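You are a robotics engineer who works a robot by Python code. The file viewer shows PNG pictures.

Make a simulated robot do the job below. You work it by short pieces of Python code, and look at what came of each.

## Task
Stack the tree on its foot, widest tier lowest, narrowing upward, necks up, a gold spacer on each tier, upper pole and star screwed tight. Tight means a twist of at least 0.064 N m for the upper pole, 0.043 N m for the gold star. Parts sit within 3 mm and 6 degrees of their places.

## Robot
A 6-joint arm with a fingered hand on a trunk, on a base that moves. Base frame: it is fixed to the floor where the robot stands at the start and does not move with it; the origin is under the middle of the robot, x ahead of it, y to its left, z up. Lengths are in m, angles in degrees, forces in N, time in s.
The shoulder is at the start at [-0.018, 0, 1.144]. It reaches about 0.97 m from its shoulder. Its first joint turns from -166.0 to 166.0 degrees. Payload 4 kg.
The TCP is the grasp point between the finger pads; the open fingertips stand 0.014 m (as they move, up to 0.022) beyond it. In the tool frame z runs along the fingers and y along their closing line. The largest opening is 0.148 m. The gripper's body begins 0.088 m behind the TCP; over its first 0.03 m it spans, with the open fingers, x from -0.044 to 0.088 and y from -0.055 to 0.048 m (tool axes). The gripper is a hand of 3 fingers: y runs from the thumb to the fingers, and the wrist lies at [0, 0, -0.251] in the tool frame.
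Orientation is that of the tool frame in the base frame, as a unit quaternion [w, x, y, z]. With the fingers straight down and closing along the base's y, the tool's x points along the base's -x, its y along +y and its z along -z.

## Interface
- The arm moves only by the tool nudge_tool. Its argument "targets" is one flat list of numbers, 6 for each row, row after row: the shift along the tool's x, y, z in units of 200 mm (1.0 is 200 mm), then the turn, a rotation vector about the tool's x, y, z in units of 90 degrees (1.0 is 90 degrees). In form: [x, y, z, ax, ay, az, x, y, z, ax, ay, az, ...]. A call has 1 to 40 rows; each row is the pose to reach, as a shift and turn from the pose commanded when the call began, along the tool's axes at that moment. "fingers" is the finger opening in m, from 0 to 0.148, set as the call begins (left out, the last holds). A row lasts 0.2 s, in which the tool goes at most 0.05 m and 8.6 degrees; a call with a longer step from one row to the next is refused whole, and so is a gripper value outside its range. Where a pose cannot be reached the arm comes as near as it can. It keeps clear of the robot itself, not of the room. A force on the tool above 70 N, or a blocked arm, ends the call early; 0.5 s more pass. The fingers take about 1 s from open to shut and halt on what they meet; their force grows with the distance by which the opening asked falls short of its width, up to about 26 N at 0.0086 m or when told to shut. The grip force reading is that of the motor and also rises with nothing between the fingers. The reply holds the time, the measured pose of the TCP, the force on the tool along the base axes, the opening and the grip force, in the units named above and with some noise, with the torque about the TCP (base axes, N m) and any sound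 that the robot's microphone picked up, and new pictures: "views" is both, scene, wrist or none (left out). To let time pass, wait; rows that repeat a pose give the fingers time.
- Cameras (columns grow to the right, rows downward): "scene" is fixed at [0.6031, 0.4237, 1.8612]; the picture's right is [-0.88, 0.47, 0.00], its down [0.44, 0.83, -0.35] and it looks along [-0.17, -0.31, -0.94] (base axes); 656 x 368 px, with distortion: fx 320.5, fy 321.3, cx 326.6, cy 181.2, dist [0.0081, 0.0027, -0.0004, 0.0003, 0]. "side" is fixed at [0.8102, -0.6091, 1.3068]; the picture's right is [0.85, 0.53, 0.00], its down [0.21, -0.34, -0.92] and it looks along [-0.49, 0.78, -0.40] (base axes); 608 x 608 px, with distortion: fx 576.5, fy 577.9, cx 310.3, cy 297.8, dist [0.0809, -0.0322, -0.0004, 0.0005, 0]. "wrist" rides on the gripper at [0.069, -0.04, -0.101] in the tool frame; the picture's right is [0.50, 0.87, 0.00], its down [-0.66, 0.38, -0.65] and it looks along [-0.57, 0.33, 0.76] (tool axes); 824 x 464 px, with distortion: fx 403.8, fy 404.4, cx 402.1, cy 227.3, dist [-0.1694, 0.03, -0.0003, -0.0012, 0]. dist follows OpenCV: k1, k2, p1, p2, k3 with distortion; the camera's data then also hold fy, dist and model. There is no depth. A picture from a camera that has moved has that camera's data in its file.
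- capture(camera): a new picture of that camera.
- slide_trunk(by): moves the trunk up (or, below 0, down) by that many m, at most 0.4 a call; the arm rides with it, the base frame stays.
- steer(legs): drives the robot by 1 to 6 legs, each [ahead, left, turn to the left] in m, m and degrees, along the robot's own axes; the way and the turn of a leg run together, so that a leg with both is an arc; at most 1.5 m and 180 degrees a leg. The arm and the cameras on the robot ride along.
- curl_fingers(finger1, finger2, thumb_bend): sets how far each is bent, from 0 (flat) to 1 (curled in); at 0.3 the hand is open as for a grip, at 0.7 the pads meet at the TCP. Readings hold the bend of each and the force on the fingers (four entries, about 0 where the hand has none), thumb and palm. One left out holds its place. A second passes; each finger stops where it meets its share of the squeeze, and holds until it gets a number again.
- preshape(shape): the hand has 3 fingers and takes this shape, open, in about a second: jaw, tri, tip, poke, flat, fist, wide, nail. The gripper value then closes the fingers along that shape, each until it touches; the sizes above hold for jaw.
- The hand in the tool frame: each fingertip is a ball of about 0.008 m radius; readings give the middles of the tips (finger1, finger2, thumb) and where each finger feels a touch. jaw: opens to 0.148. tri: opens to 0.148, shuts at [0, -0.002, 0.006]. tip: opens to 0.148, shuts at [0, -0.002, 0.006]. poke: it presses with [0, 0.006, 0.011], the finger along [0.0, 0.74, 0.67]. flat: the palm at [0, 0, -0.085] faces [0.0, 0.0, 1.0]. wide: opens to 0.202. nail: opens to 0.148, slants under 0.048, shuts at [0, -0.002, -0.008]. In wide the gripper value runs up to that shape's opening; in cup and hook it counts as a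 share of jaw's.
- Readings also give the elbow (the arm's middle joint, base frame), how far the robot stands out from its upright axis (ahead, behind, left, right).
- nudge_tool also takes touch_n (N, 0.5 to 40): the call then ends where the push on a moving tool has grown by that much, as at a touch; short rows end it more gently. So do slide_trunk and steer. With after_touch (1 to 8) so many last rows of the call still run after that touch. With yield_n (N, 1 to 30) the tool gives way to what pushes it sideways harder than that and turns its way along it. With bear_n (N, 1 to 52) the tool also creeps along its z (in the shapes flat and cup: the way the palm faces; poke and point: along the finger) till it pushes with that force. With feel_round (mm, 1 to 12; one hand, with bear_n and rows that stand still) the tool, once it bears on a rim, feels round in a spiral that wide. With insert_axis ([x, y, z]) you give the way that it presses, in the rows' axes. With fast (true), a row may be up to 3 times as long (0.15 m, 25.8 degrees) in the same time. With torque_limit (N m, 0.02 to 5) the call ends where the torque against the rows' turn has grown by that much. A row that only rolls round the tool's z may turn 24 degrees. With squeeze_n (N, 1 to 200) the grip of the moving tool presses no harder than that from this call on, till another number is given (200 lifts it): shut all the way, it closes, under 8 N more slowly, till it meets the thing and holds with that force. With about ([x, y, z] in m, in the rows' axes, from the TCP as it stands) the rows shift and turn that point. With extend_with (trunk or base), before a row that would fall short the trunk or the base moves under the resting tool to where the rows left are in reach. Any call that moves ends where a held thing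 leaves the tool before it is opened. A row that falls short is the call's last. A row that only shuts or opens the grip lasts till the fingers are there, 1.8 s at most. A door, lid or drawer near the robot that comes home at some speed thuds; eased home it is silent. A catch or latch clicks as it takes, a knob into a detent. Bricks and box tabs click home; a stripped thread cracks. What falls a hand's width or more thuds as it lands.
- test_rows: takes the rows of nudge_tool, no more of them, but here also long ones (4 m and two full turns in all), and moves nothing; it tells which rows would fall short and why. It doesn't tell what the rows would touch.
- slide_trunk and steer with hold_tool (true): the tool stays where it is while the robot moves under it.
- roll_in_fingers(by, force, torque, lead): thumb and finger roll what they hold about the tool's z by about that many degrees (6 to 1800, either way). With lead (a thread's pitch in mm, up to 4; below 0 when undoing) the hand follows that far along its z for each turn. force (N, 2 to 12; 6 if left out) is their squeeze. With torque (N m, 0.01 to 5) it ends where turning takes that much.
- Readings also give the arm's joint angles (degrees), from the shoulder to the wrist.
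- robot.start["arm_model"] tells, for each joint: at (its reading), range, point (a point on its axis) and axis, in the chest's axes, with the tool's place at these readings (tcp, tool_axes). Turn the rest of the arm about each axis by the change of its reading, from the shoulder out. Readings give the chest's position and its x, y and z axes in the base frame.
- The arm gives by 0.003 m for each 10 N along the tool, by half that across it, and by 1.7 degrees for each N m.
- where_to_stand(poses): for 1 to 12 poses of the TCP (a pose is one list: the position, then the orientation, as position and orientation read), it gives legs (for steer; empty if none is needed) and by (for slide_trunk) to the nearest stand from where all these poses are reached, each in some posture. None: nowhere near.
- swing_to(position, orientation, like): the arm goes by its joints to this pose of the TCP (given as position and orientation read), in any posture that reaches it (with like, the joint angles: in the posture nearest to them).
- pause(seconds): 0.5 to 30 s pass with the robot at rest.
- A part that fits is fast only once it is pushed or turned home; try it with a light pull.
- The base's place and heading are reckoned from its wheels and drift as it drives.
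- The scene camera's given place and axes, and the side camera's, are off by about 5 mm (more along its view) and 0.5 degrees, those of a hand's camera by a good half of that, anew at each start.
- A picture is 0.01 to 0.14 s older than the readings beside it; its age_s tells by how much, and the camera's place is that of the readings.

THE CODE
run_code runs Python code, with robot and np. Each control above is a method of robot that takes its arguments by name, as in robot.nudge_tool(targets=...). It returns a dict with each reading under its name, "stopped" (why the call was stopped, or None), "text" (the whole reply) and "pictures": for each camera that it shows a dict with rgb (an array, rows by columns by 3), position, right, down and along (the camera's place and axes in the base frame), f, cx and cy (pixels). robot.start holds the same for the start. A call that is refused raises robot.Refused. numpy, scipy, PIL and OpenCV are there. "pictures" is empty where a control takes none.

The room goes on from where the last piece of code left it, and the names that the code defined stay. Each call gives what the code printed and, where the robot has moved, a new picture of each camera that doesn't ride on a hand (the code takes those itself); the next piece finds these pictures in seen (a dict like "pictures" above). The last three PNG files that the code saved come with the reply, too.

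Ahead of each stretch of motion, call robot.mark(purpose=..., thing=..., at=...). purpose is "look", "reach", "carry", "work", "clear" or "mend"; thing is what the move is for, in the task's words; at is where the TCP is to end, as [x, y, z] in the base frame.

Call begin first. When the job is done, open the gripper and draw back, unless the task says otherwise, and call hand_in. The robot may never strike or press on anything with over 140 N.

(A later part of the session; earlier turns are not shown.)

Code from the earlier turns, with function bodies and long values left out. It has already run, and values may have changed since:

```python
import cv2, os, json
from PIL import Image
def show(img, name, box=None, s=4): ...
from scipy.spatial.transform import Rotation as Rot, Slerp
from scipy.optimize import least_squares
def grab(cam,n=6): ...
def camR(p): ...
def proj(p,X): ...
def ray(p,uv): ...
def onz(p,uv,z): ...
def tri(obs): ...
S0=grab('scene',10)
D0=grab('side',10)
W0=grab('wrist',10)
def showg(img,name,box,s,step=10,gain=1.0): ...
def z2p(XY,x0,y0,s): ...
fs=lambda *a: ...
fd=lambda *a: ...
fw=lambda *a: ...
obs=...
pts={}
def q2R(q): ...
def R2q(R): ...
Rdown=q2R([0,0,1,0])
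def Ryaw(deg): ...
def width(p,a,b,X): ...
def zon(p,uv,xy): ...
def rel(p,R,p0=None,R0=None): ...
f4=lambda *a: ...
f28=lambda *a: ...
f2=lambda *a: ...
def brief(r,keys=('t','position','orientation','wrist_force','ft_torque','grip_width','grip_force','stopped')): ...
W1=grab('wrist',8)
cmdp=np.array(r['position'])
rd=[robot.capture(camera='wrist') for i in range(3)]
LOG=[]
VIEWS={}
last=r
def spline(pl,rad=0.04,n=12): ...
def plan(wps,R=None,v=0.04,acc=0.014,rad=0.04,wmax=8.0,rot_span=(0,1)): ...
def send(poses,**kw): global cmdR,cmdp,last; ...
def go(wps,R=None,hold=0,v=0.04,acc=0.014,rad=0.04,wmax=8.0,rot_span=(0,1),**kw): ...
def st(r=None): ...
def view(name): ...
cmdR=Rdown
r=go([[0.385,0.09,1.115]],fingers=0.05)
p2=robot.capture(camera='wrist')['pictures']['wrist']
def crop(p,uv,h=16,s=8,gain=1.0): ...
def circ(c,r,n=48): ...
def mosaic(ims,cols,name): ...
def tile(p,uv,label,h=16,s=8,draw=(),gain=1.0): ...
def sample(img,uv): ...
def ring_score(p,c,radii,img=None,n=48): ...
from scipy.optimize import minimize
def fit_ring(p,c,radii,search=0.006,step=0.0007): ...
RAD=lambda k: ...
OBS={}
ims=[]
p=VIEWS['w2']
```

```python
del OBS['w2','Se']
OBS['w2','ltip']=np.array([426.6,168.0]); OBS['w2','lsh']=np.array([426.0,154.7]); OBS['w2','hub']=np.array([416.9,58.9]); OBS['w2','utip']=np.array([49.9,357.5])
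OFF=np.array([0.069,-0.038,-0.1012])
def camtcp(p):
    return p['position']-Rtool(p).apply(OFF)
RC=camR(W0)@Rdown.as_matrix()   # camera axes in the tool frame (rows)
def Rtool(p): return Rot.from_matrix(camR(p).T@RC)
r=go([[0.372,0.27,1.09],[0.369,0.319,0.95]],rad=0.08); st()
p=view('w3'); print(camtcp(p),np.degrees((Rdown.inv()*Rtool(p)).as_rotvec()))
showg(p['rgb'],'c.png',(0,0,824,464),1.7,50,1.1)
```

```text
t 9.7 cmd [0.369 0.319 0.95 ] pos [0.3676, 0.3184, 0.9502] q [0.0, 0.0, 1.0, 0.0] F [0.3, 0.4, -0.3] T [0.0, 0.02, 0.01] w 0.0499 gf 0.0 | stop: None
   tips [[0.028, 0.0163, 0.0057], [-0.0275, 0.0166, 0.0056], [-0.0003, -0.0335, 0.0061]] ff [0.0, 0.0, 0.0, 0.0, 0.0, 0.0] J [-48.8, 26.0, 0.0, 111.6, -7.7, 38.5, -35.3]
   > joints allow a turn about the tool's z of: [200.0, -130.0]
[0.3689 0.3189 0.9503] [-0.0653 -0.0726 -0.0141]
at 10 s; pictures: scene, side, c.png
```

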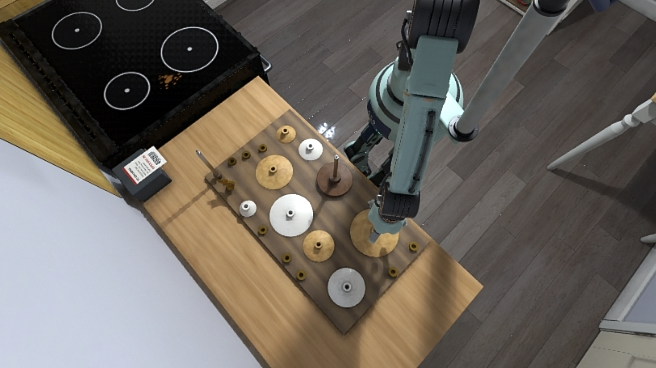

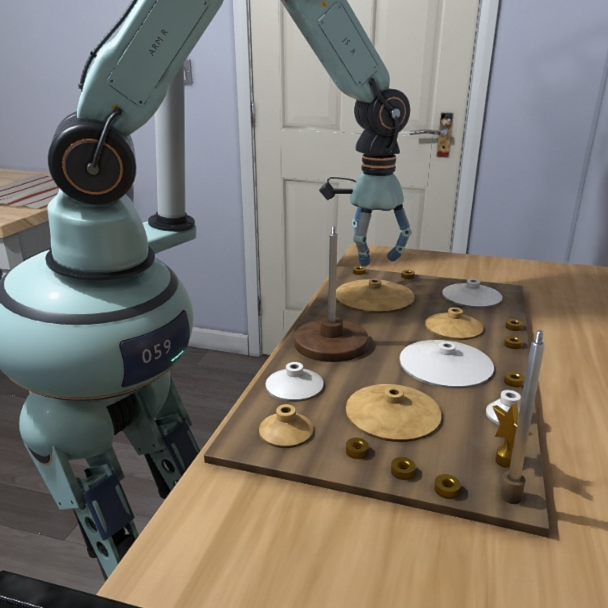

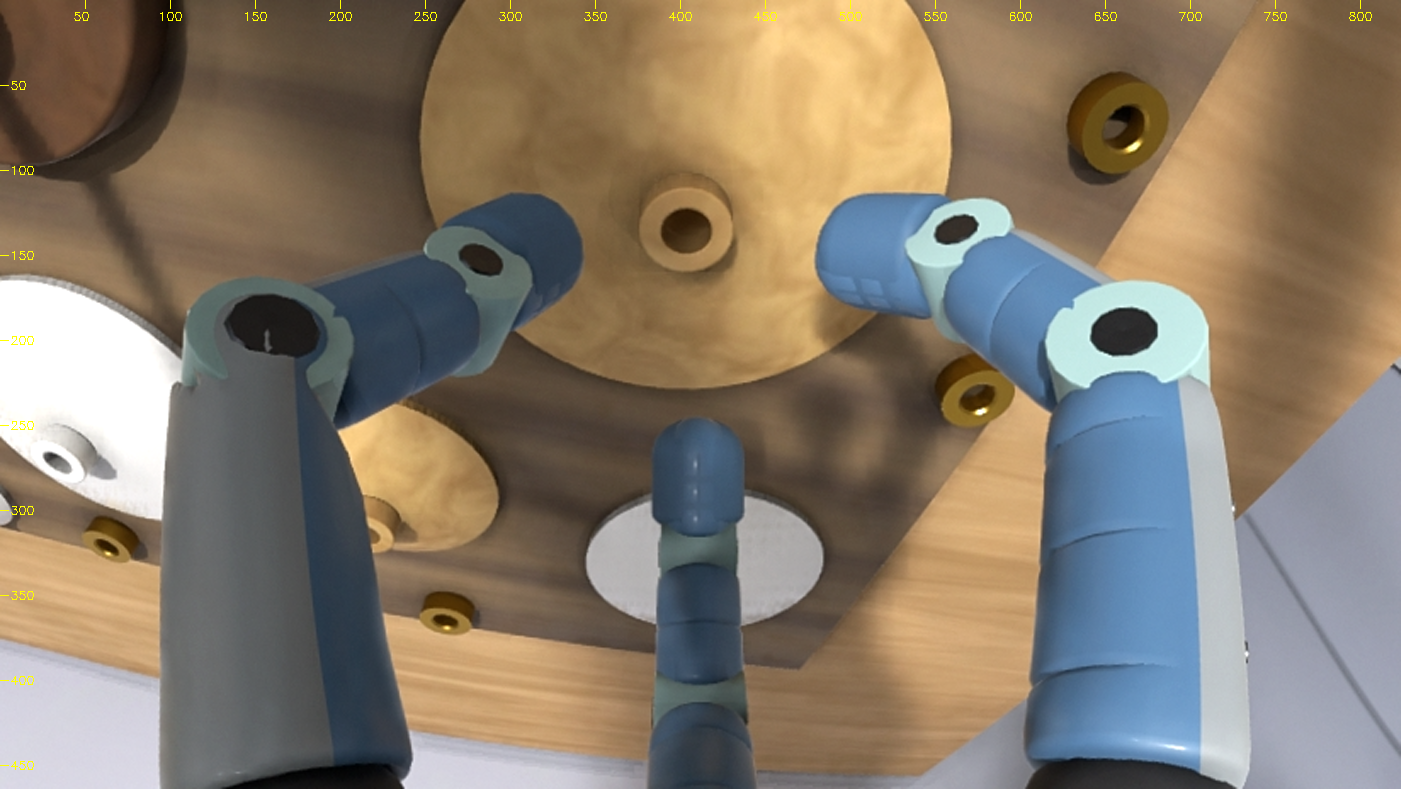

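```python
p=VIEWS['w3']; ims=[]
for k,uv0 in [('T1',(403.5,135.5)),('Sh',(660,75)),('Sg',(576,234)),('T2',(34,272)),('Sd',(64,320)),('Sf',(262,365))]:
    c0=onz(p,np.array(uv0,float),pts[k][2]); c,s_=fit_ring(p,c0,RAD(k),0.003,0.0005); uv=proj(p,c)[0]; OBS['w3',k]=uv
    ims.append(tile(p,uv,'w3 '+k,36,5,[circ(c,r_,24) for r_,_ in RAD(k)],1.2)); print(k,(c-pts[k])*1e3,round(s_,1))
mosaic(ims,3,'a.png')
for k,o in obs.items():
    for c,uv in o.items(): OBS[{'s':'S','d':'D','w':'w0'}[c],k]=uv
OBS['D','lsh']=fd(373,77); OBS['D','hub']=fd(366,424); OBS['w0','lsh']=fw(1053,866); OBS['w0','hub']=fw(942,481)
pts['lsh']=np.array([0.403,0.106,1.0507]); pts['hub']=np.array([0.403,0.106,0.908])
VIEWS['S']=S0;VIEWS['D']=D0;VIEWS['w0']=W0
def adj(p,dt,dr,wrist):
    q=dict(p); R=camR(p)
    R2=Rot.from_rotvec(dr).as_matrix()@R
    q['right'],q['down'],q['along']=R2; q['position']=p['position']+R.T@dt; return q
def BA(verbose=True):
    names=sorted({k for _,k in OBS}); wv=sorted({v for v,_ in OBS if v not in('S','D')})
    def unpack(x):
        cams={'S':adj(VIEWS['S'],x[0:3],x[3:6],0),'D':adj(VIEWS['D'],x[6:9],x[9:12],0)}
        o=18
        for v in wv:
            q=adj(VIEWS[v],x[12:15],x[15:18],1); q['position']=q['position']+x[o:o+3]
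            Rz=Rot.from_rotvec(x[o+3:o+6]); 
            for a in('right','down','along'): q[a]=Rz.apply(q[a])
            cams[v]=q;o+=6
        return cams,{k:x[o+3*i:o+3*i+3] for i,k in enumerate(names)}
    pri=np.r_[[.005]*3,[.009]*3,[.005]*3,[.009]*3,[.003]*3,[.005]*3]
    for v in wv: pri=np.r_[pri,([.004]*2+[.0005]+[.0005]*2+[.006]) if v=='w0' else ([.0004]*3+[.0006]*3)]
    def res(x):
        cams,X=unpack(x); out=[(proj(cams[v],X[k])[0]-uv)/(0.3 if v in('S','D') else 0.4) for (v,k),uv in OBS.items()]
        zt=[X[k][2] for k in names if k[0]=='T']; zs=[X[k][2] for k in names if k[0]=='S']
        out+=[x[:len(pri)]/pri,(zt-np.mean(zt))/.0002,(zs-np.mean(zs))/.0002,(X['lsh']-X['ltip'])[:2]/.0002,(X['hub']-X['ltip'])[:2]/.0005]
        return np.concatenate(out)
    x0=np.r_[np.zeros(len(pri)),np.concatenate([pts[k] for k in names])]
    o=least_squares(res,x0,loss='soft_l1',x_scale=0.001)
    cams,X=unpack(o.x); cov=np.linalg.inv(o.jac.T@o.jac); sd=np.sqrt(np.diag(cov))
    if verbose:
        print('cost',o.cost,len(o.fun)); print('S',o.x[:6],'D',o.x[6:12],'W',o.x[12:18],sd[12:18])
        for i,v in enumerate(wv): print(v,o.x[18+6*i:24+6*i])
        for i,k in enumerate(names): print(k,X[k],sd[len(pri)+3*i:len(pri)+3*i+3]*1e3)
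        print('big',[(vk,np.round(proj(cams[vk[0]],X[vk[1]])[0]-uv,1)) for vk,uv in OBS.items() if np.abs(proj(cams[vk[0]],X[vk[1]])[0]-uv).max()>0.8])
    return o.x,cams,X
xb,CAM,X=BA()
```

```text
T1 [-6.4764  6.6528  0.    ] 13.8
Sh [-6.7752  5.6406  0.    ] 11.2
Sg [-6.7288  6.5263  0.    ] 14.2
T2 [-3.1424  5.1428  0.    ] 19.6
Sd [-1.1917  4.8277  0.    ] 16.5
Sf [1.0942 5.4499 0.    ] 17.1
cost 22.99453100714923 244
S [ 0.0025 -0.0023 -0.0021  0.0072 -0.004   0.002 ] D [-0.0003 -0.0006  0.0002  0.0017 -0.0012  0.0054] W [-0.0006 -0.      0.0016  0.0015  0.0009 -0.0026] [0.0025 0.0024 0.0027 0.0013 0.0013 0.0015]
w0 [-0.0004  0.0003  0.      0.0001 -0.0001  0.0008]
w1 [ 0.0002  0.0001  0.0001  0.     -0.0002  0.0002]
w2 [-0.0009 -0.0001 -0.      0.      0.0005 -0.0003]
w3 [ 0.0002  0.0001 -0.0001 -0.0002 -0.      0.0001]
Sa [ 0.5617 -0.1046  0.8738] [2.6126 2.514  2.6581]
Sb [ 0.6218 -0.1076  0.8737] [2.6165 2.5232 2.6606]
Sc [ 0.6731 -0.1082  0.8737] [2.6274 2.5382 2.6643]
Sd [0.6779 0.1528 0.8736] [2.6338 2.5433 2.663 ]
Se [0.648  0.2653 0.8736] [2.6634 2.6116 2.6667]
Sf [0.6328 0.3302 0.8737] [2.6815 2.577  2.6636]
Sg [0.3869 0.4516 0.8737] [2.6779 2.698  2.6643]
Sh [0.2903 0.4172 0.8736] [2.6688 2.6955 2.6659]
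T1 [0.3728 0.3227 0.8947] [2.6272 2.5599 2.6437]
T2 [0.5781 0.1506 0.8946] [2.6098 2.5214 2.6373]
T3 [ 0.5639 -0.0082  0.8946] [2.5986 2.5157 2.6413]
T4 [0.5307 0.4238 0.8947] [2.6933 2.6531 2.6454]
T5 [0.5465 0.2777 0.8947] [2.6422 2.5726 2.6442]
T6 [ 0.4188 -0.0246  0.8947] [2.5971 2.5211 2.6385]
T7 [ 0.4678 -0.1172  0.8946] [2.6037 2.5109 2.6388]
T8 [0.6919 0.0662 0.8947] [2.6242 2.5511 2.6437]
c1 [ 0.4123 -0.2052  0.8613] [2.6497 2.5385 2.6869]
c2 [ 0.7764 -0.1036  0.8615] [2.65   2.6506 2.7734]
c3 [0.5986 0.5319 0.8632] [2.7781 2.8097 2.7796]
hub [0.3994 0.1119 0.9038] [2.5943 2.5172 2.6657]
lsh [0.3995 0.112  1.048 ] [2.5811 2.5035 2.602 ]
ltip [0.3996 0.1119 1.0597] [2.5787 2.5012 2.5922]
utip [ 0.7333 -0.0801  1.0595] [2.6055 2.5612 2.6134]
big [(('w0', 'Sf'), array([-0.1,  1. ])), (('w0', 'c2'), array([ 0.2, -1.1]))]
at 10 s; pictures: a.png
```

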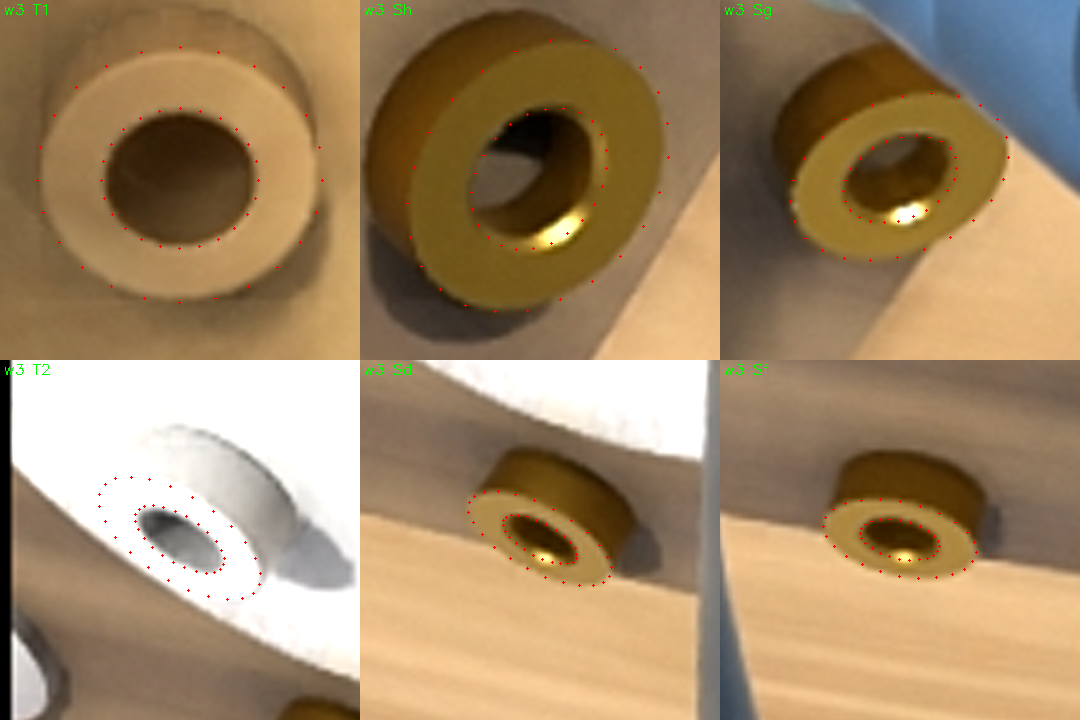

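```python
def wcam(p): 
    q=adj(p,xb[12:15],xb[15:18],1); return q
def fcam(p,which): return adj(p,xb[0:3],xb[3:6],0) if which=='scene' else adj(p,xb[6:9],xb[9:12],0)
def sph(p,c,r,n=24):
    d=np.array(c)-p['position']; d/=np.linalg.norm(d); a=np.cross(d,[0,0,1.]); a/=np.linalg.norm(a); b=np.cross(d,a)
    t=np.linspace(0,2*np.pi,n,endpoint=False); return c+r*(np.outer(np.cos(t),a)+np.outer(np.sin(t),b))
p=VIEWS['w3']; tcp=camtcp(p); tipsW=tcp+Rtool(p).apply(p['tips'])
q=wcam(p)
im=tile(q,(410,200),'w3',150,4,[sph(q,t,0.008,40) for t in tipsW]+[tipsW]); Image.fromarray(im).save('a.png')
d=fcam(seen['side'],'side'); s=fcam(seen['scene'],'scene')
ax=np.array([tcp+[0,0,z] for z in np.arange(0,0.25,0.01)])
mosaic([tile(d,proj(d,tcp+[0,0,0.04])[0],'side',44,8,[sph(d,t,0.008) for t in tipsW]+[ax]),tile(s,proj(s,tcp+[0,0,0.04])[0],'scene',22,16,[sph(s,t,0.008) for t in tipsW]+[ax])],2,'b.png')
```

```text
at 10 s; pictures: a.png, b.png
```

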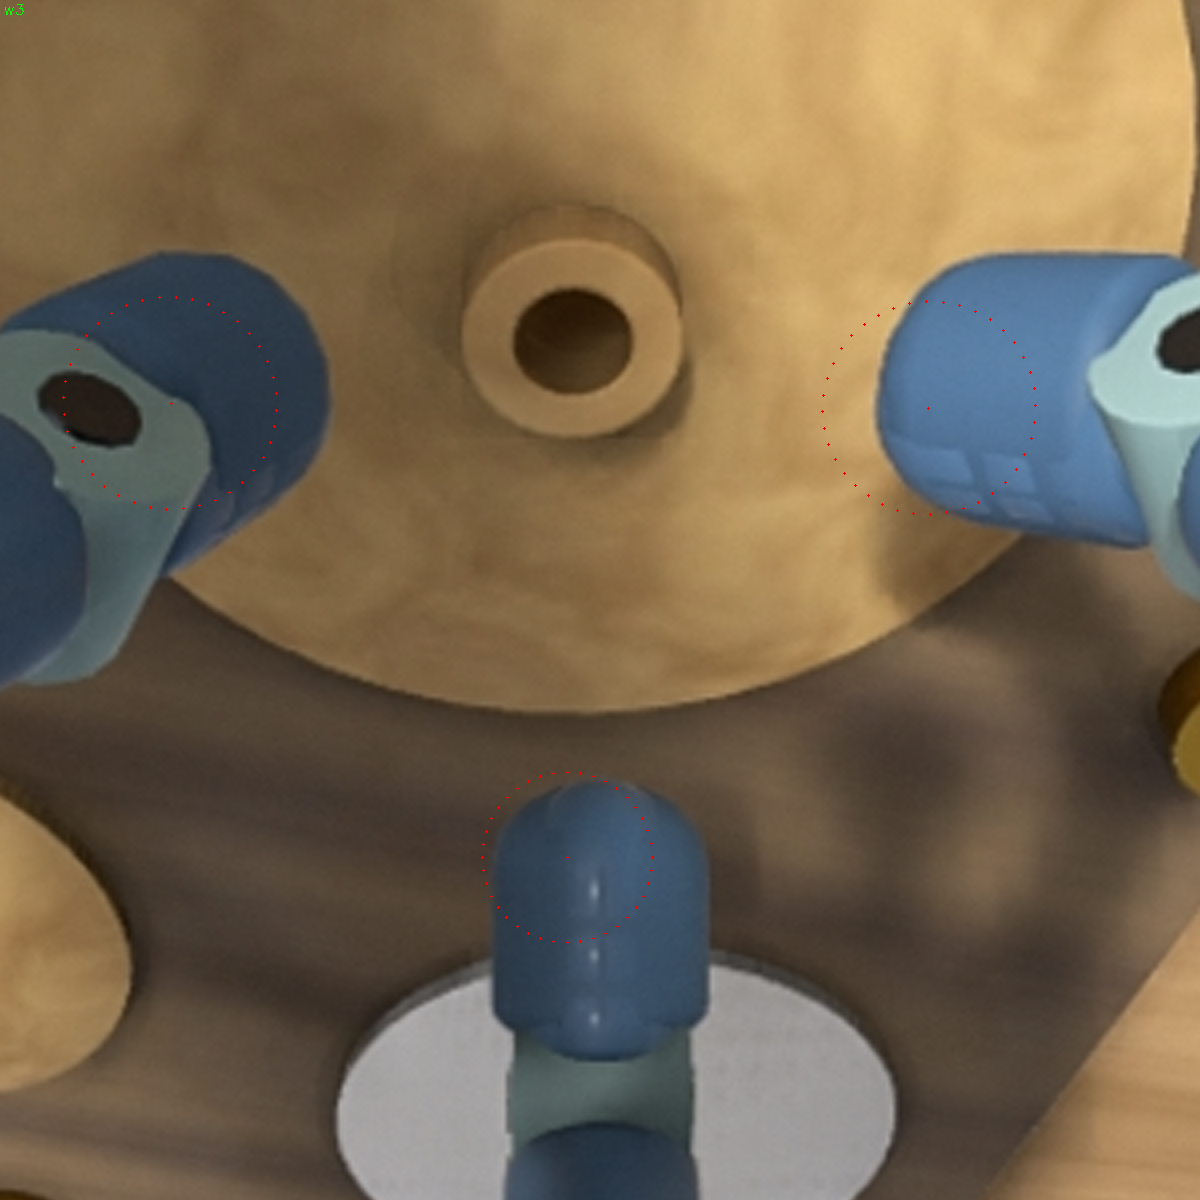

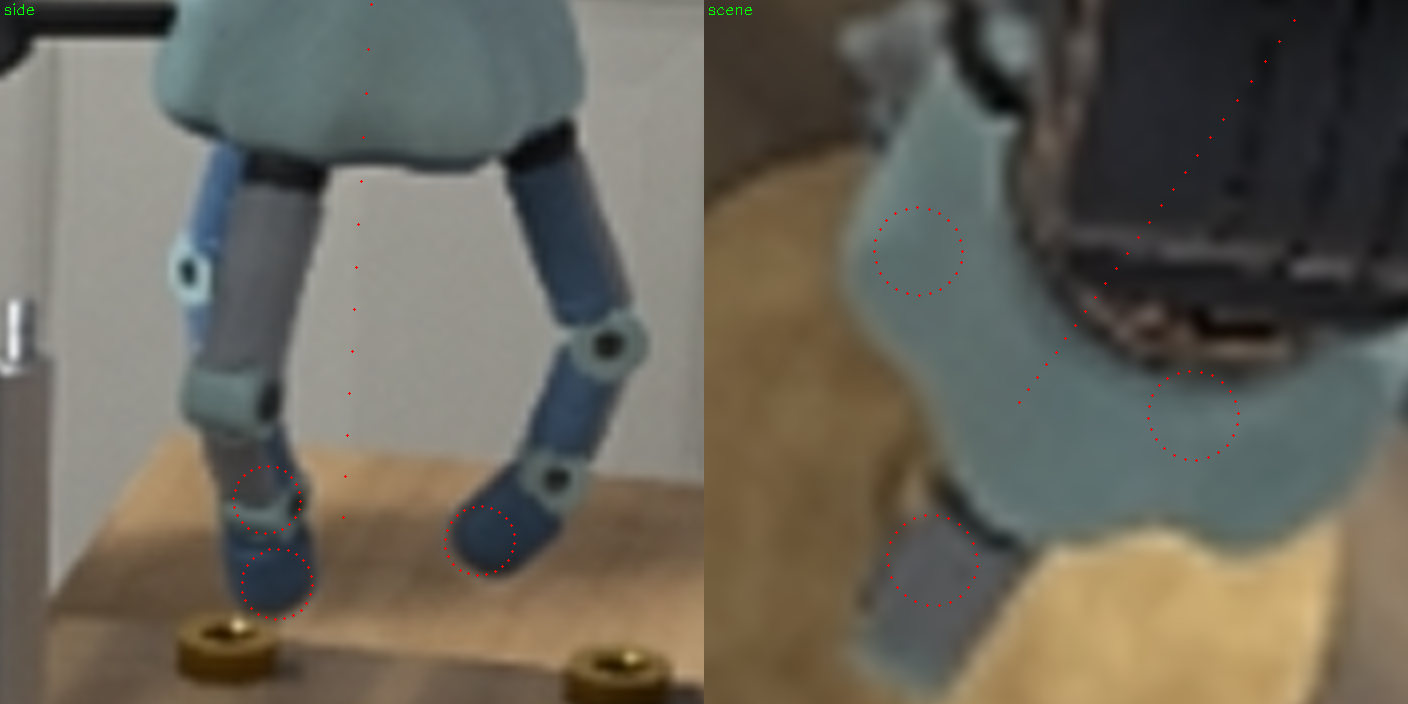

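```python
HO=np.array([-0.0018,0.0031,-0.001])   # hand centre in the adjusted picture frame minus TCP reading
tgt=np.array([X['T1'][0],X['T1'][1],X['T1'][2]-0.0035+0.006])-HO
print(tgt)
robot.mark(purpose='reach',thing='widest tier',at=[float(v) for v in tgt])
r=go([tgt+[0,0,0.02],tgt],v=0.016,acc=0.006,rad=0.015,fingers=0.04); st()
p=view('w4'); print(camtcp(p))
c,s_=fit_ring(wcam(p),X['T1'],[(0.0115,1),(0.006,1)],0.003,0.0005); print((c-X['T1'])*1e3)
q=wcam(p); tipsW=camtcp(p)+HO+Rtool(p).apply(p['tips'])
Image.fromarray(tile(q,(410,200),'w4',130,4,[sph(q,t,0.008,40) for t in tipsW]+[circ(c,0.0115),circ(c-[0,0,0.01],0.0115)])).save('a.png')
```

```text
[0.3746 0.3196 0.8982]
t 11.4 cmd [0.3746 0.3196 0.8982] pos [0.3744, 0.3194, 0.9056] q [0.001, 0.002, 1.0, -0.008] F [-3.3, -3.7, 21.5] T [-0.65, -0.04, -0.09] w 0.043 gf 0.0 | stop: None
   tips [[0.0244, 0.0139, 0.0062], [-0.0242, 0.0134, 0.0059], [0.0013, -0.0275, 0.0044]] ff [0.0, 0.0, 0.0, 0.0, 20.6, 0.0] J [-48.1, 31.9, 0.0, 110.6, -9.7, 34.2, -33.8]
   > touch: [-, -, [-0.0032, -0.029, 0.0135]]
   > joints allow a turn about the tool's z of: [200.0, -130.0]
[0.3745 0.3192 0.9062]
[2.9599 1.9234 0.    ]
at 11 s; pictures: scene, side, a.png
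```

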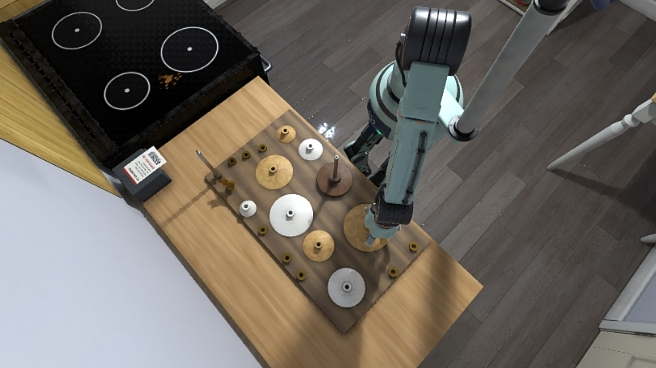

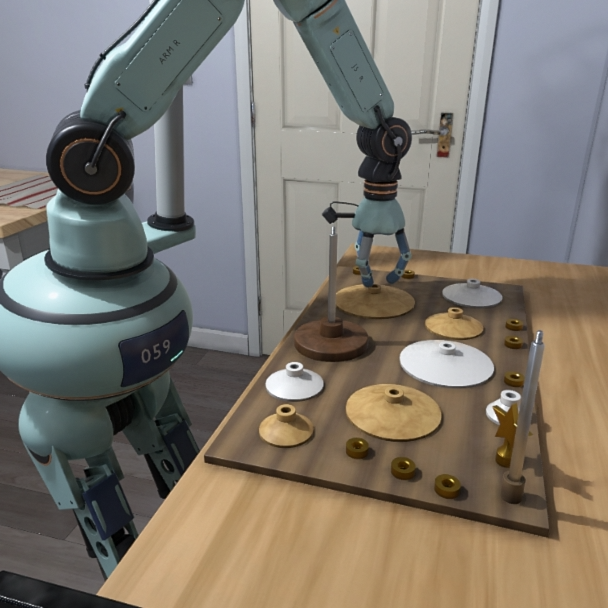

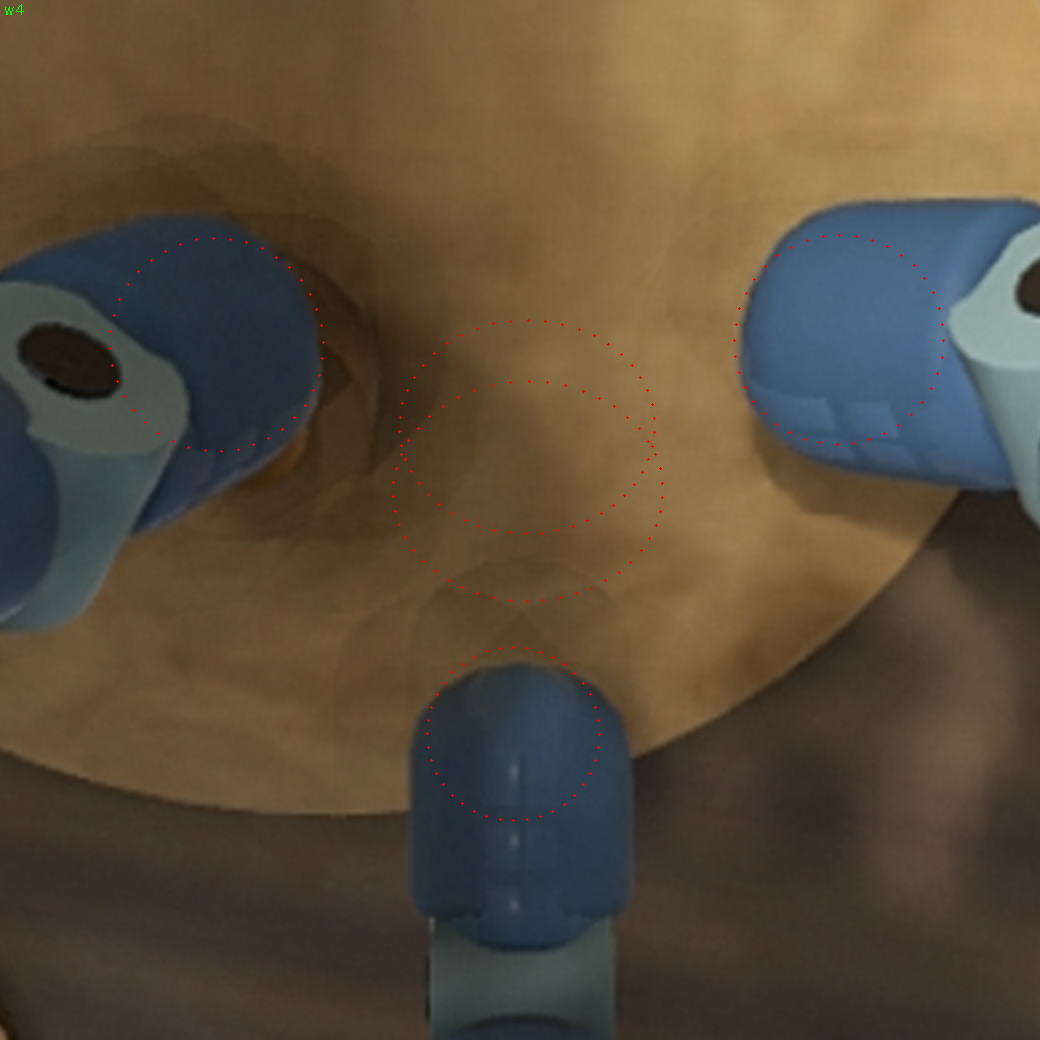

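```python
p=VIEWS['w4']; q=wcam(p)
q3=wcam(VIEWS['w3'])
def rimfit(q,c,r0,search=0.006,step=0.001):
    c,s_=fit_ring(q,c,[(r0,1)],search,step); return c,s_
for r0 in (0.075,0.076,0.077,0.078):
    c,s_=rimfit(q3,[X['T1'][0],X['T1'][1],0.866],r0,0.002); print(r0,c,s_)
c,s_=rimfit(q,[X['T1'][0]+0.005,X['T1'][1]-0.028,0.866],0.077,0.014,0.001); print(c,s_)
s=fcam(seen['scene'],'scene'); d=fcam(seen['side'],'side')
im=showg(q['rgb'],None,(0,0,824,464),1.5,50)
for u in proj(q,circ(c,0.077,100)): cv2.circle(im,(int(u[0]*1.5),int(u[1]*1.5)),1,(255,0,0),-1)
Image.fromarray(im).save('a.png')
mosaic([tile(d,proj(d,c)[0],'side',50,6,[circ(c,0.077)]),tile(s,proj(s,c)[0],'scene',50,6,[circ(c,0.077)])],2,'b.png')
print(last['text'])
```

```text
0.075 [0.3751 0.3244 0.866 ] 4.154019832611084
0.076 [0.3738 0.3239 0.866 ] 5.022022724151611
0.077 [0.3731 0.3238 0.866 ] 5.202871799468994
0.078 [0.3723 0.3226 0.866 ] 4.483852863311768
[0.3826 0.3003 0.866 ] 4.035984039306641
t: 11.4
position: [0.3744, 0.3194, 0.9056]
orientation: [0.001, 0.002, 1.0, -0.008]
wrist_force: [-3.3, -3.7, 21.5]
ft_torque: [-0.65, -0.04, -0.09]
grip_width: 0.043
grip_force: 0.0
shape: jaw
bend: [0.59, 0.59, 0.58]
finger forces: [0.0, 0.0, 0.0, 0.0, 20.6, 0.0]
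fingertips: [[0.0244, 0.0139, 0.0062], [-0.0242, 0.0134, 0.0059], [0.0013, -0.0275, 0.0044]]
touch: [-, -, [-0.0032, -0.029, 0.0135]]
joint angles: [-48.1, 31.9, 0.0, 110.6, -9.7, 34.2, -33.8]
elbow: [0.2438, 0.1452, 1.422]
joints allow a turn about the tool's z of: [200.0, -130.0]
trunk travel left (down, up): [-0.292, 0.025]
robot x, y, heading: [0.0778, -0.0277, -0.3]
stands out: [0.362, 0.264, 0.41, 0.26]
chest position: [0.027, -0.0278, 1.1472]
chest axes: [[0.994, -0.0002, -0.1097], [0.0003, 1.0, 0.001], [0.1097, -0.001, 0.994]]
stops so far: 1
at 11 s; pictures: a.png, b.png
```

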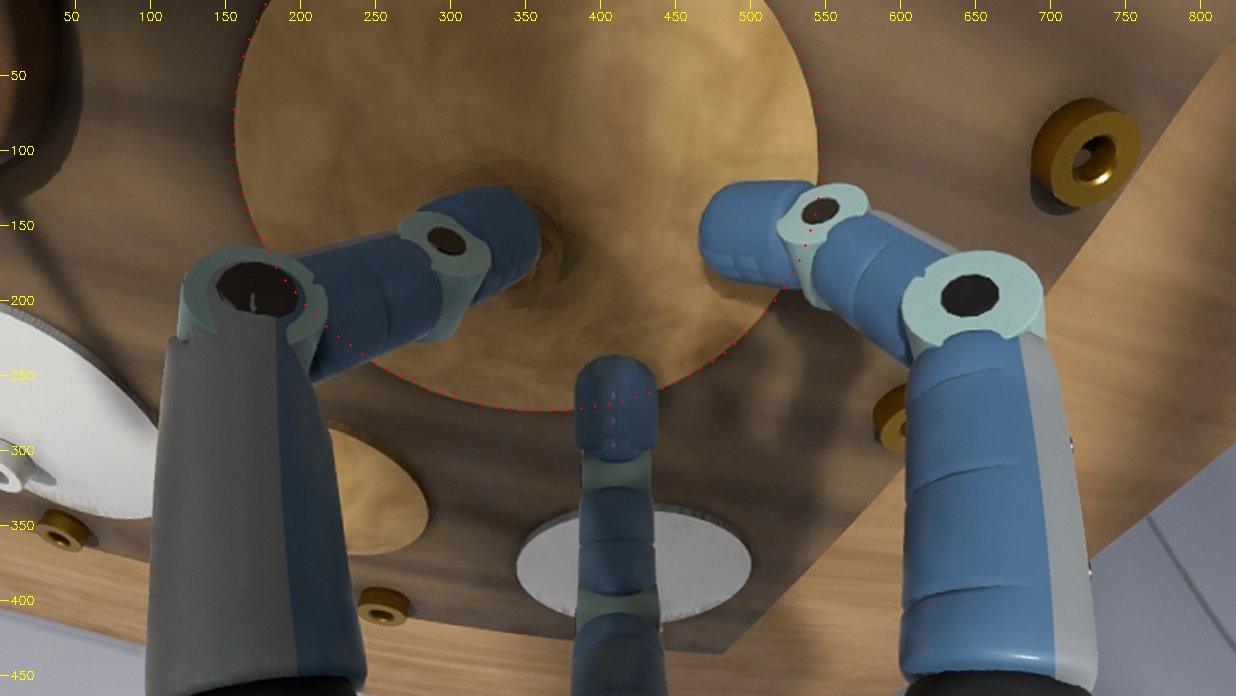

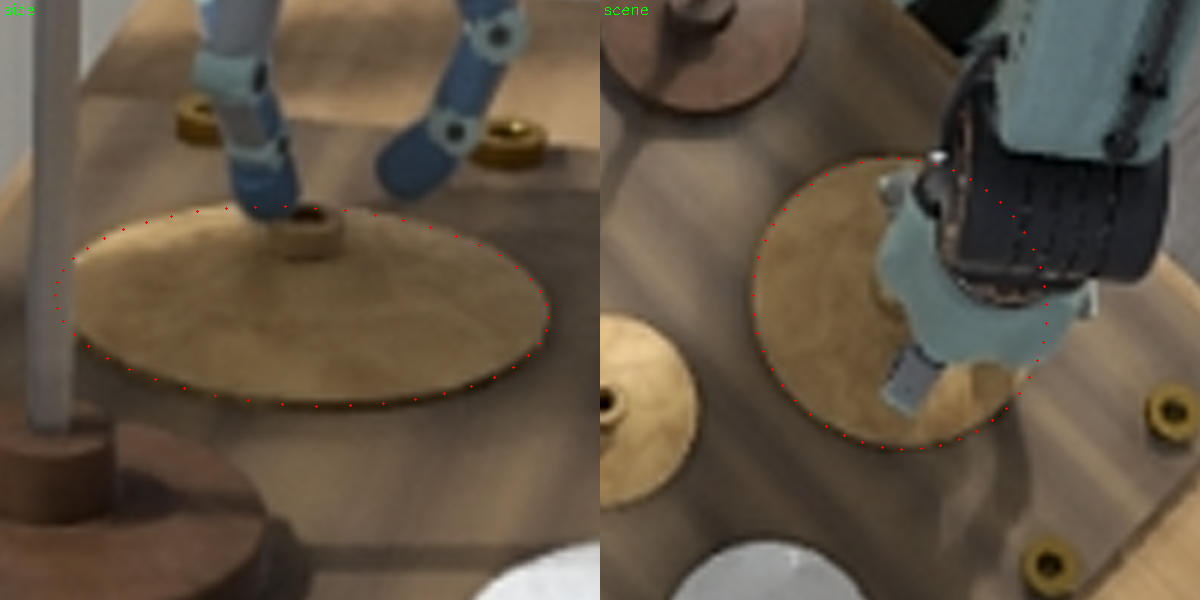

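```python
X['T1']=np.array([0.3823,0.2992,0.8947]); HO=np.array([-0.0018,0.0031,0.0])
hov=np.array([X['T1'][0],X['T1'][1],0.922])-HO
robot.mark(purpose='mend',thing='widest tier',at=[float(v) for v in hov])
r=go([[cmdp[0],cmdp[1],0.924],hov],v=0.016,acc=0.008,rad=0.008); st()
def findpart(p,k,search=0.004,c0=None,step=0.0006):
    q=wcam(p); rad=[(0.0115,1),(0.006,1)] if k[0]=='T' else [(0.0135,1),(0.007,1)]
    c,s_=fit_ring(q,X[k] if c0 is None else c0,rad,search,step); return c,s_,rad
def look(k,name=None,search=0.004,out='a.png',s=3,h=110):
    p=view(name or 'tmp'); c,s_,rad=findpart(p,k,search); q=wcam(p)
    print(k,'at',c,'shift mm',(c-X[k])*1e3,'score',round(s_,1),'tcp',camtcp(p))
    Image.fromarray(tile(q,(410,190),k,h,s,[circ(c,r_,24) for r_,_ in rad],1.2)).save(out); return c
c=look('T1','w5')
```

```text
t 12.6 cmd [0.3841 0.2961 0.922 ] pos [0.3848, 0.2971, 0.9211] q [0.0, -0.001, 1.0, 0.001] F [-0.4, 0.4, -0.4] T [0.03, -0.01, -0.01] w 0.0415 gf 0.1 | stop: None
   tips [[0.0244, 0.0139, 0.0062], [-0.0242, 0.0134, 0.0059], [0.0002, -0.028, 0.0063]] ff [0.0, 0.0, 0.0, 0.0, 0.0, 0.0] J [-45.1, 28.4, 0.0, 113.2, -8.0, 34.1, -38.5]
   > joints allow a turn about the tool's z of: [210.0, -130.0]
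T1 at [0.3817 0.2998 0.8947] shift mm [-0.6221  0.6262  0.    ] score 9.1 tcp [0.3841 0.2972 0.9224]
at 13 s; pictures: scene, side, a.png
```

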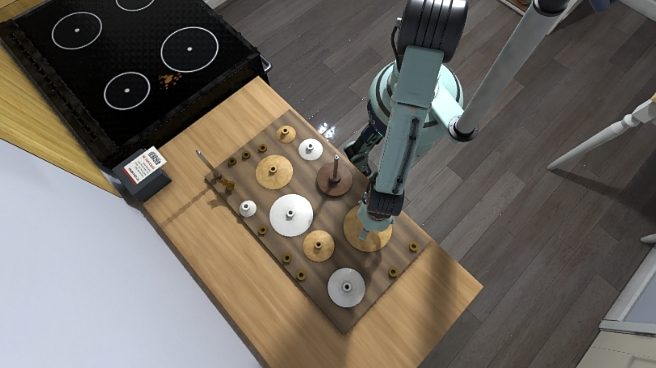

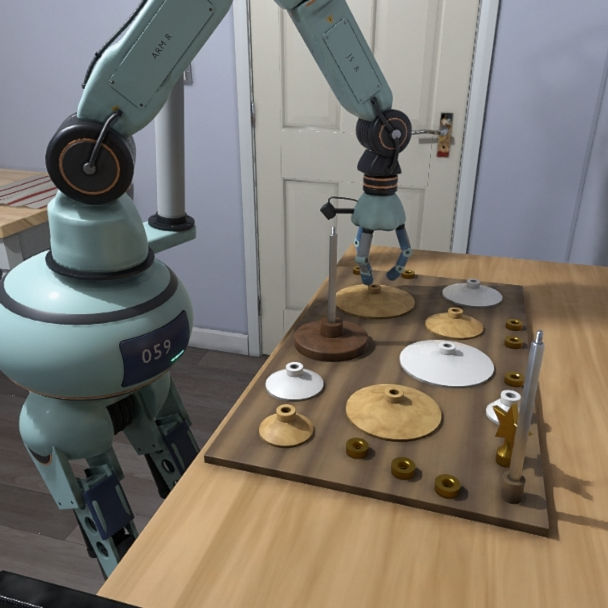

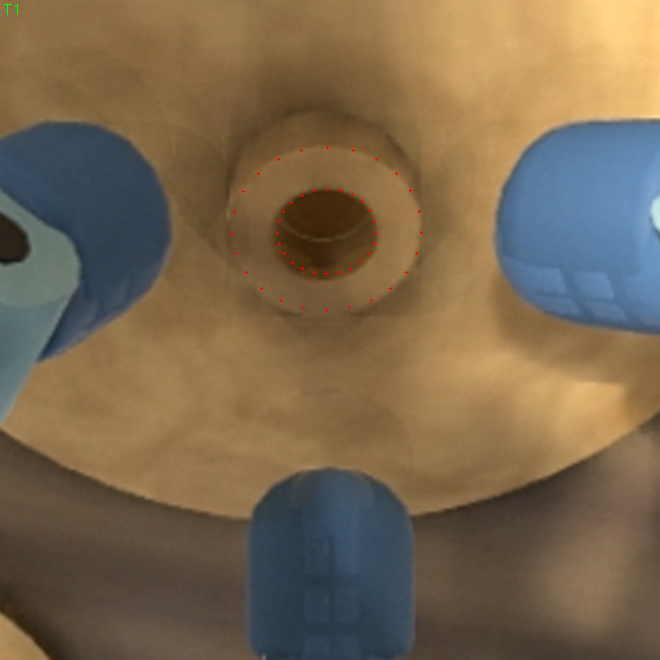

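```python
def fit_r(q,c,radii):
    img=q['rgb'].astype(np.float32); r0=np.array([r_ for r_,_ in radii]); n=2+len(r0)
    f=lambda x:-ring_score(q,c+[x[0]*1e-3,x[1]*1e-3,0],[(r_+d*1e-3,1) for r_,d in zip(r0,x[2:])],img,96)
    o=minimize(f,np.zeros(n),method='Nelder-Mead',options=dict(xatol=0.02,fatol=1e-4,initial_simplex=np.vstack([np.zeros(n),0.3*np.eye(n)])))
    return c+[o.x[0]*1e-3,o.x[1]*1e-3,0],r0+o.x[2:]*1e-3,-o.fun
print(fit_r(wcam(VIEWS['w5']),c,[(0.012,1),(0.0064,1)]))
print(fit_r(wcam(VIEWS['w3']),np.array([0.3728,0.3227,0.8947]),[(0.012,1),(0.0064,1)]))
print(fit_r(wcam(VIEWS['w3']),X['Sh'],[(0.0135,1),(0.007,1)]))
RT=[(0.0118,1),(0.0062,1)]; RS=[(0.0134,1),(0.0072,1)]
def findpart(p,k,search=0.004,c0=None,step=0.0005):
    q=wcam(p); rad=RT if k[0]=='T' else RS
    c,s_=fit_ring(q,X[k] if c0 is None else c0,rad,search,step); return c,s_,rad
c,s_,_=findpart(VIEWS['w5'],'T1'); print(c,s_); X['T1']=c
tgt=np.array([c[0],c[1],0.8975])-HO
robot.mark(purpose='reach',thing='widest tier',at=[float(v) for v in tgt])
r=go([tgt],v=0.008,acc=0.005,touch_n=3); st()
c=look('T1','w6')
```

```text
(array([0.3822, 0.2997, 0.8947]), array([0.0119, 0.0065]), np.float64(10.574138641357422))
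(array([0.3727, 0.3227, 0.8947]), array([0.0119, 0.0064]), np.float64(16.46884536743164))
(array([0.2901, 0.4172, 0.8736]), array([0.0134, 0.0074]), np.float64(12.24966812133789))
[0.3821 0.2997 0.8947] 9.878416061401367
t 14.0 cmd [0.3839 0.2966 0.8975] pos [0.3843, 0.2954, 0.8978] q [0.0, -0.001, 1.0, 0.0] F [-0.2, -0.2, -0.5] T [-0.01, 0.01, 0.01] w 0.0415 gf 0.1 | stop: None
   tips [[0.0244, 0.0139, 0.0062], [-0.0242, 0.0134, 0.0059], [0.0002, -0.028, 0.0063]] ff [0.0, 0.1, 0.0, 0.1, 0.0, 0.0] J [-45.0, 31.3, 0.0, 113.5, -8.8, 30.9, -37.6]
   > joints allow a turn about the tool's z of: [210.0, -130.0]
T1 at [0.383  0.2996 0.8947] shift mm [ 0.8898 -0.1255  0.    ] score 10.8 tcp [0.3841 0.2969 0.8974]
at 14 s; pictures: scene, side, a.png
```

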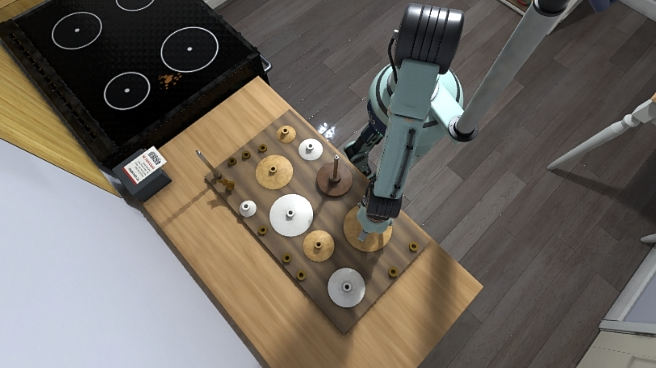

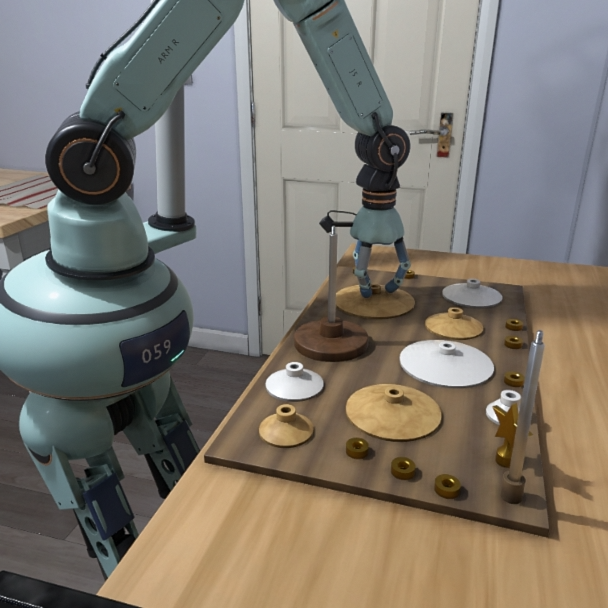

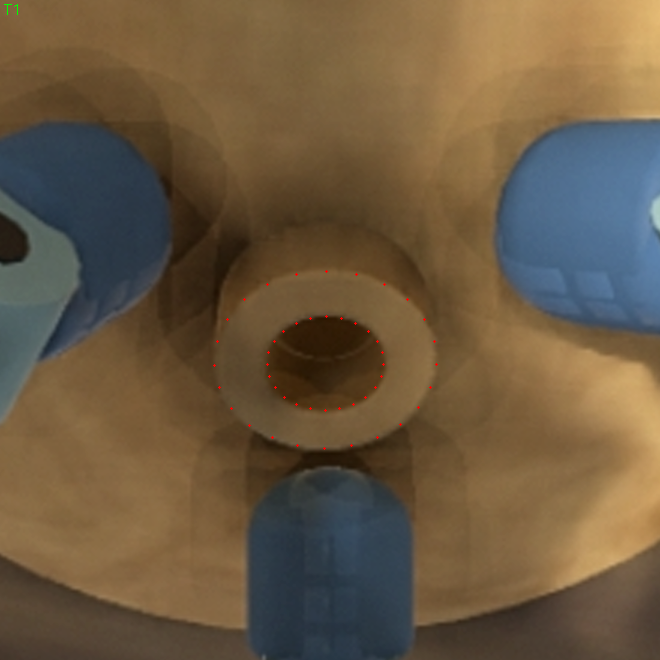

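```python
print(fit_r(wcam(VIEWS['w6']),c,[(0.012,1),(0.0064,1)]))
RT=[(0.0119,1),(0.0064,1)]; RS=[(0.0134,1),(0.0074,1)]
r=send([(cmdp,cmdR)],fingers=0.0,squeeze_n=12); st()
c=look('T1','w7')
```

```text
(array([0.3831, 0.2996, 0.8947]), array([0.0119, 0.0064]), np.float64(11.457006454467773))
t 15.5 cmd [0.3839 0.2966 0.8975] pos [0.3846, 0.2957, 0.8979] q [0.0, -0.001, 1.0, 0.0] F [-0.1, 0.9, 0.6] T [-0.01, 0.0, 0.03] w 0.0194 gf 8.4 | stop: None
   tips [[0.0141, 0.0083, 0.005], [-0.0159, 0.0085, 0.0068], [0.0001, -0.0181, 0.0058]] ff [4.9, 6.4, 0.0, 0.1, 5.1, 0.0] J [-45.0, 31.3, 0.0, 113.5, -8.8, 31.0, -37.7]
   > mean force: [0.03, -0.06, 0.05]
   > touch: [[0.0099, 0.0034, 0.0049], [-0.0113, 0.0058, 0.0069], [0.0, -0.0112, 0.0064]]
   > joints allow a turn about the tool's z of: [210.0, -130.0]
T1 at [0.3829 0.2994 0.8947] shift mm [ 0.8325 -0.361   0.    ] score 9.3 tcp [0.3844 0.2972 0.8974]
at 16 s; pictures: scene, side, a.png
```

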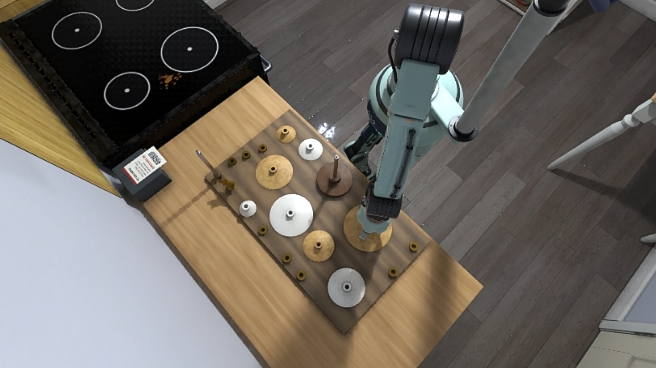

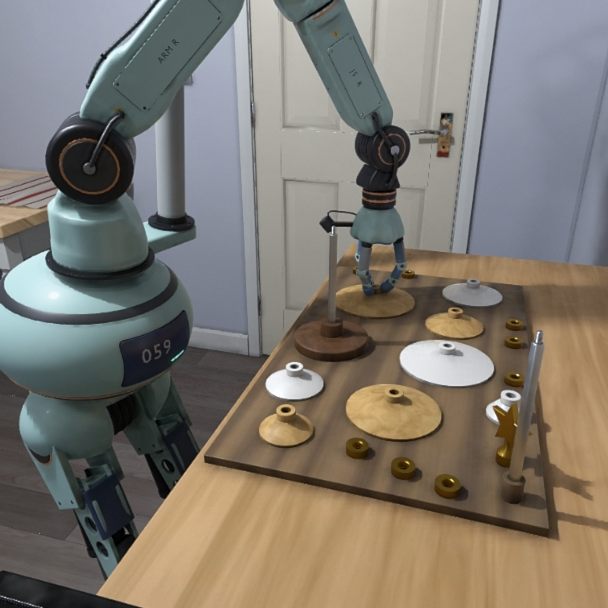

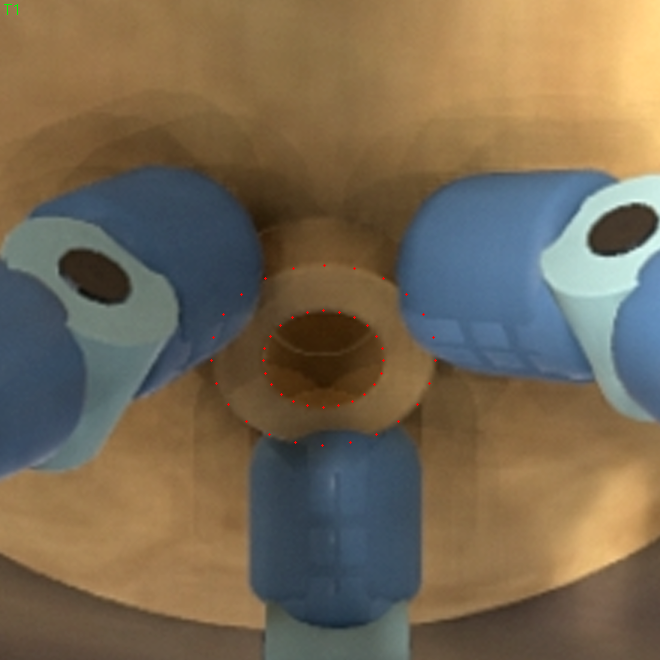

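```python
X['T1']=c; held=c-camtcp(VIEWS['w7']); print('held',held)
POLE=X['ltip'].copy()
robot.mark(purpose='carry',thing='widest tier',at=[float(POLE[0]-held[0]),float(POLE[1]-held[1]),0.985])
r=go([[cmdp[0],cmdp[1],0.95],[0.39,0.26,1.07],[0.395,0.215,1.112]],rad=0.05,hold=1); st()
p=view('w8'); q=wcam(p); print(camtcp(p))
def heldfit(p,k,held,search=0.003):
    c,s_,rad=findpart(p,k,search,camtcp(p)+held); return c-camtcp(p),s_,c,rad
h2,s_,c,rad=heldfit(p,'T1',held); print(h2,s_)
def poledraw(P,zs=None): 
    return [circ(P,0.003,12),circ(P-[0,0,0.0117],0.0055,20)]
showg(p['rgb'],'c.png',(0,0,824,464),1.3,50,1.1)
uv=proj(q,POLE)[0]; print(uv)
mosaic([tile(q,uv,'pole',30,8,poledraw(POLE)),tile(q,proj(q,c)[0],'held',60,4,[circ(c,r_,24) for r_,_ in rad],1.2)],2,'a.png')
```

```text
held [-0.0015  0.0022 -0.0027]
t 17.6 cmd [0.395 0.215 1.112] pos [0.3956, 0.2152, 1.1116] q [0.0, -0.001, 1.0, 0.001] F [-0.7, 0.3, -1.7] T [-0.01, -0.01, -0.04] w 0.0204 gf 12.4 | stop: None
   tips [[0.0129, 0.0081, 0.005], [-0.015, 0.009, 0.0059], [-0.001, -0.0173, 0.0052]] ff [9.4, 9.8, 0.0, 0.0, 11.0, 0.0] J [-37.7, 4.4, 0.0, 111.5, -4.4, 59.0, -50.1]
   > touch: [[0.0093, 0.0045, 0.0044], [-0.0105, 0.0056, 0.0062], [0.0003, -0.0122, 0.0055]]
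   > joints allow a turn about the tool's z of: [220.0, -120.0]
[0.3965 0.215  1.1121]
[-0.0009  0.0021 -0.0027] 10.715973854064941
[156.6798  19.425 ]
at 18 s; pictures: scene, side, c.png, a.png
```

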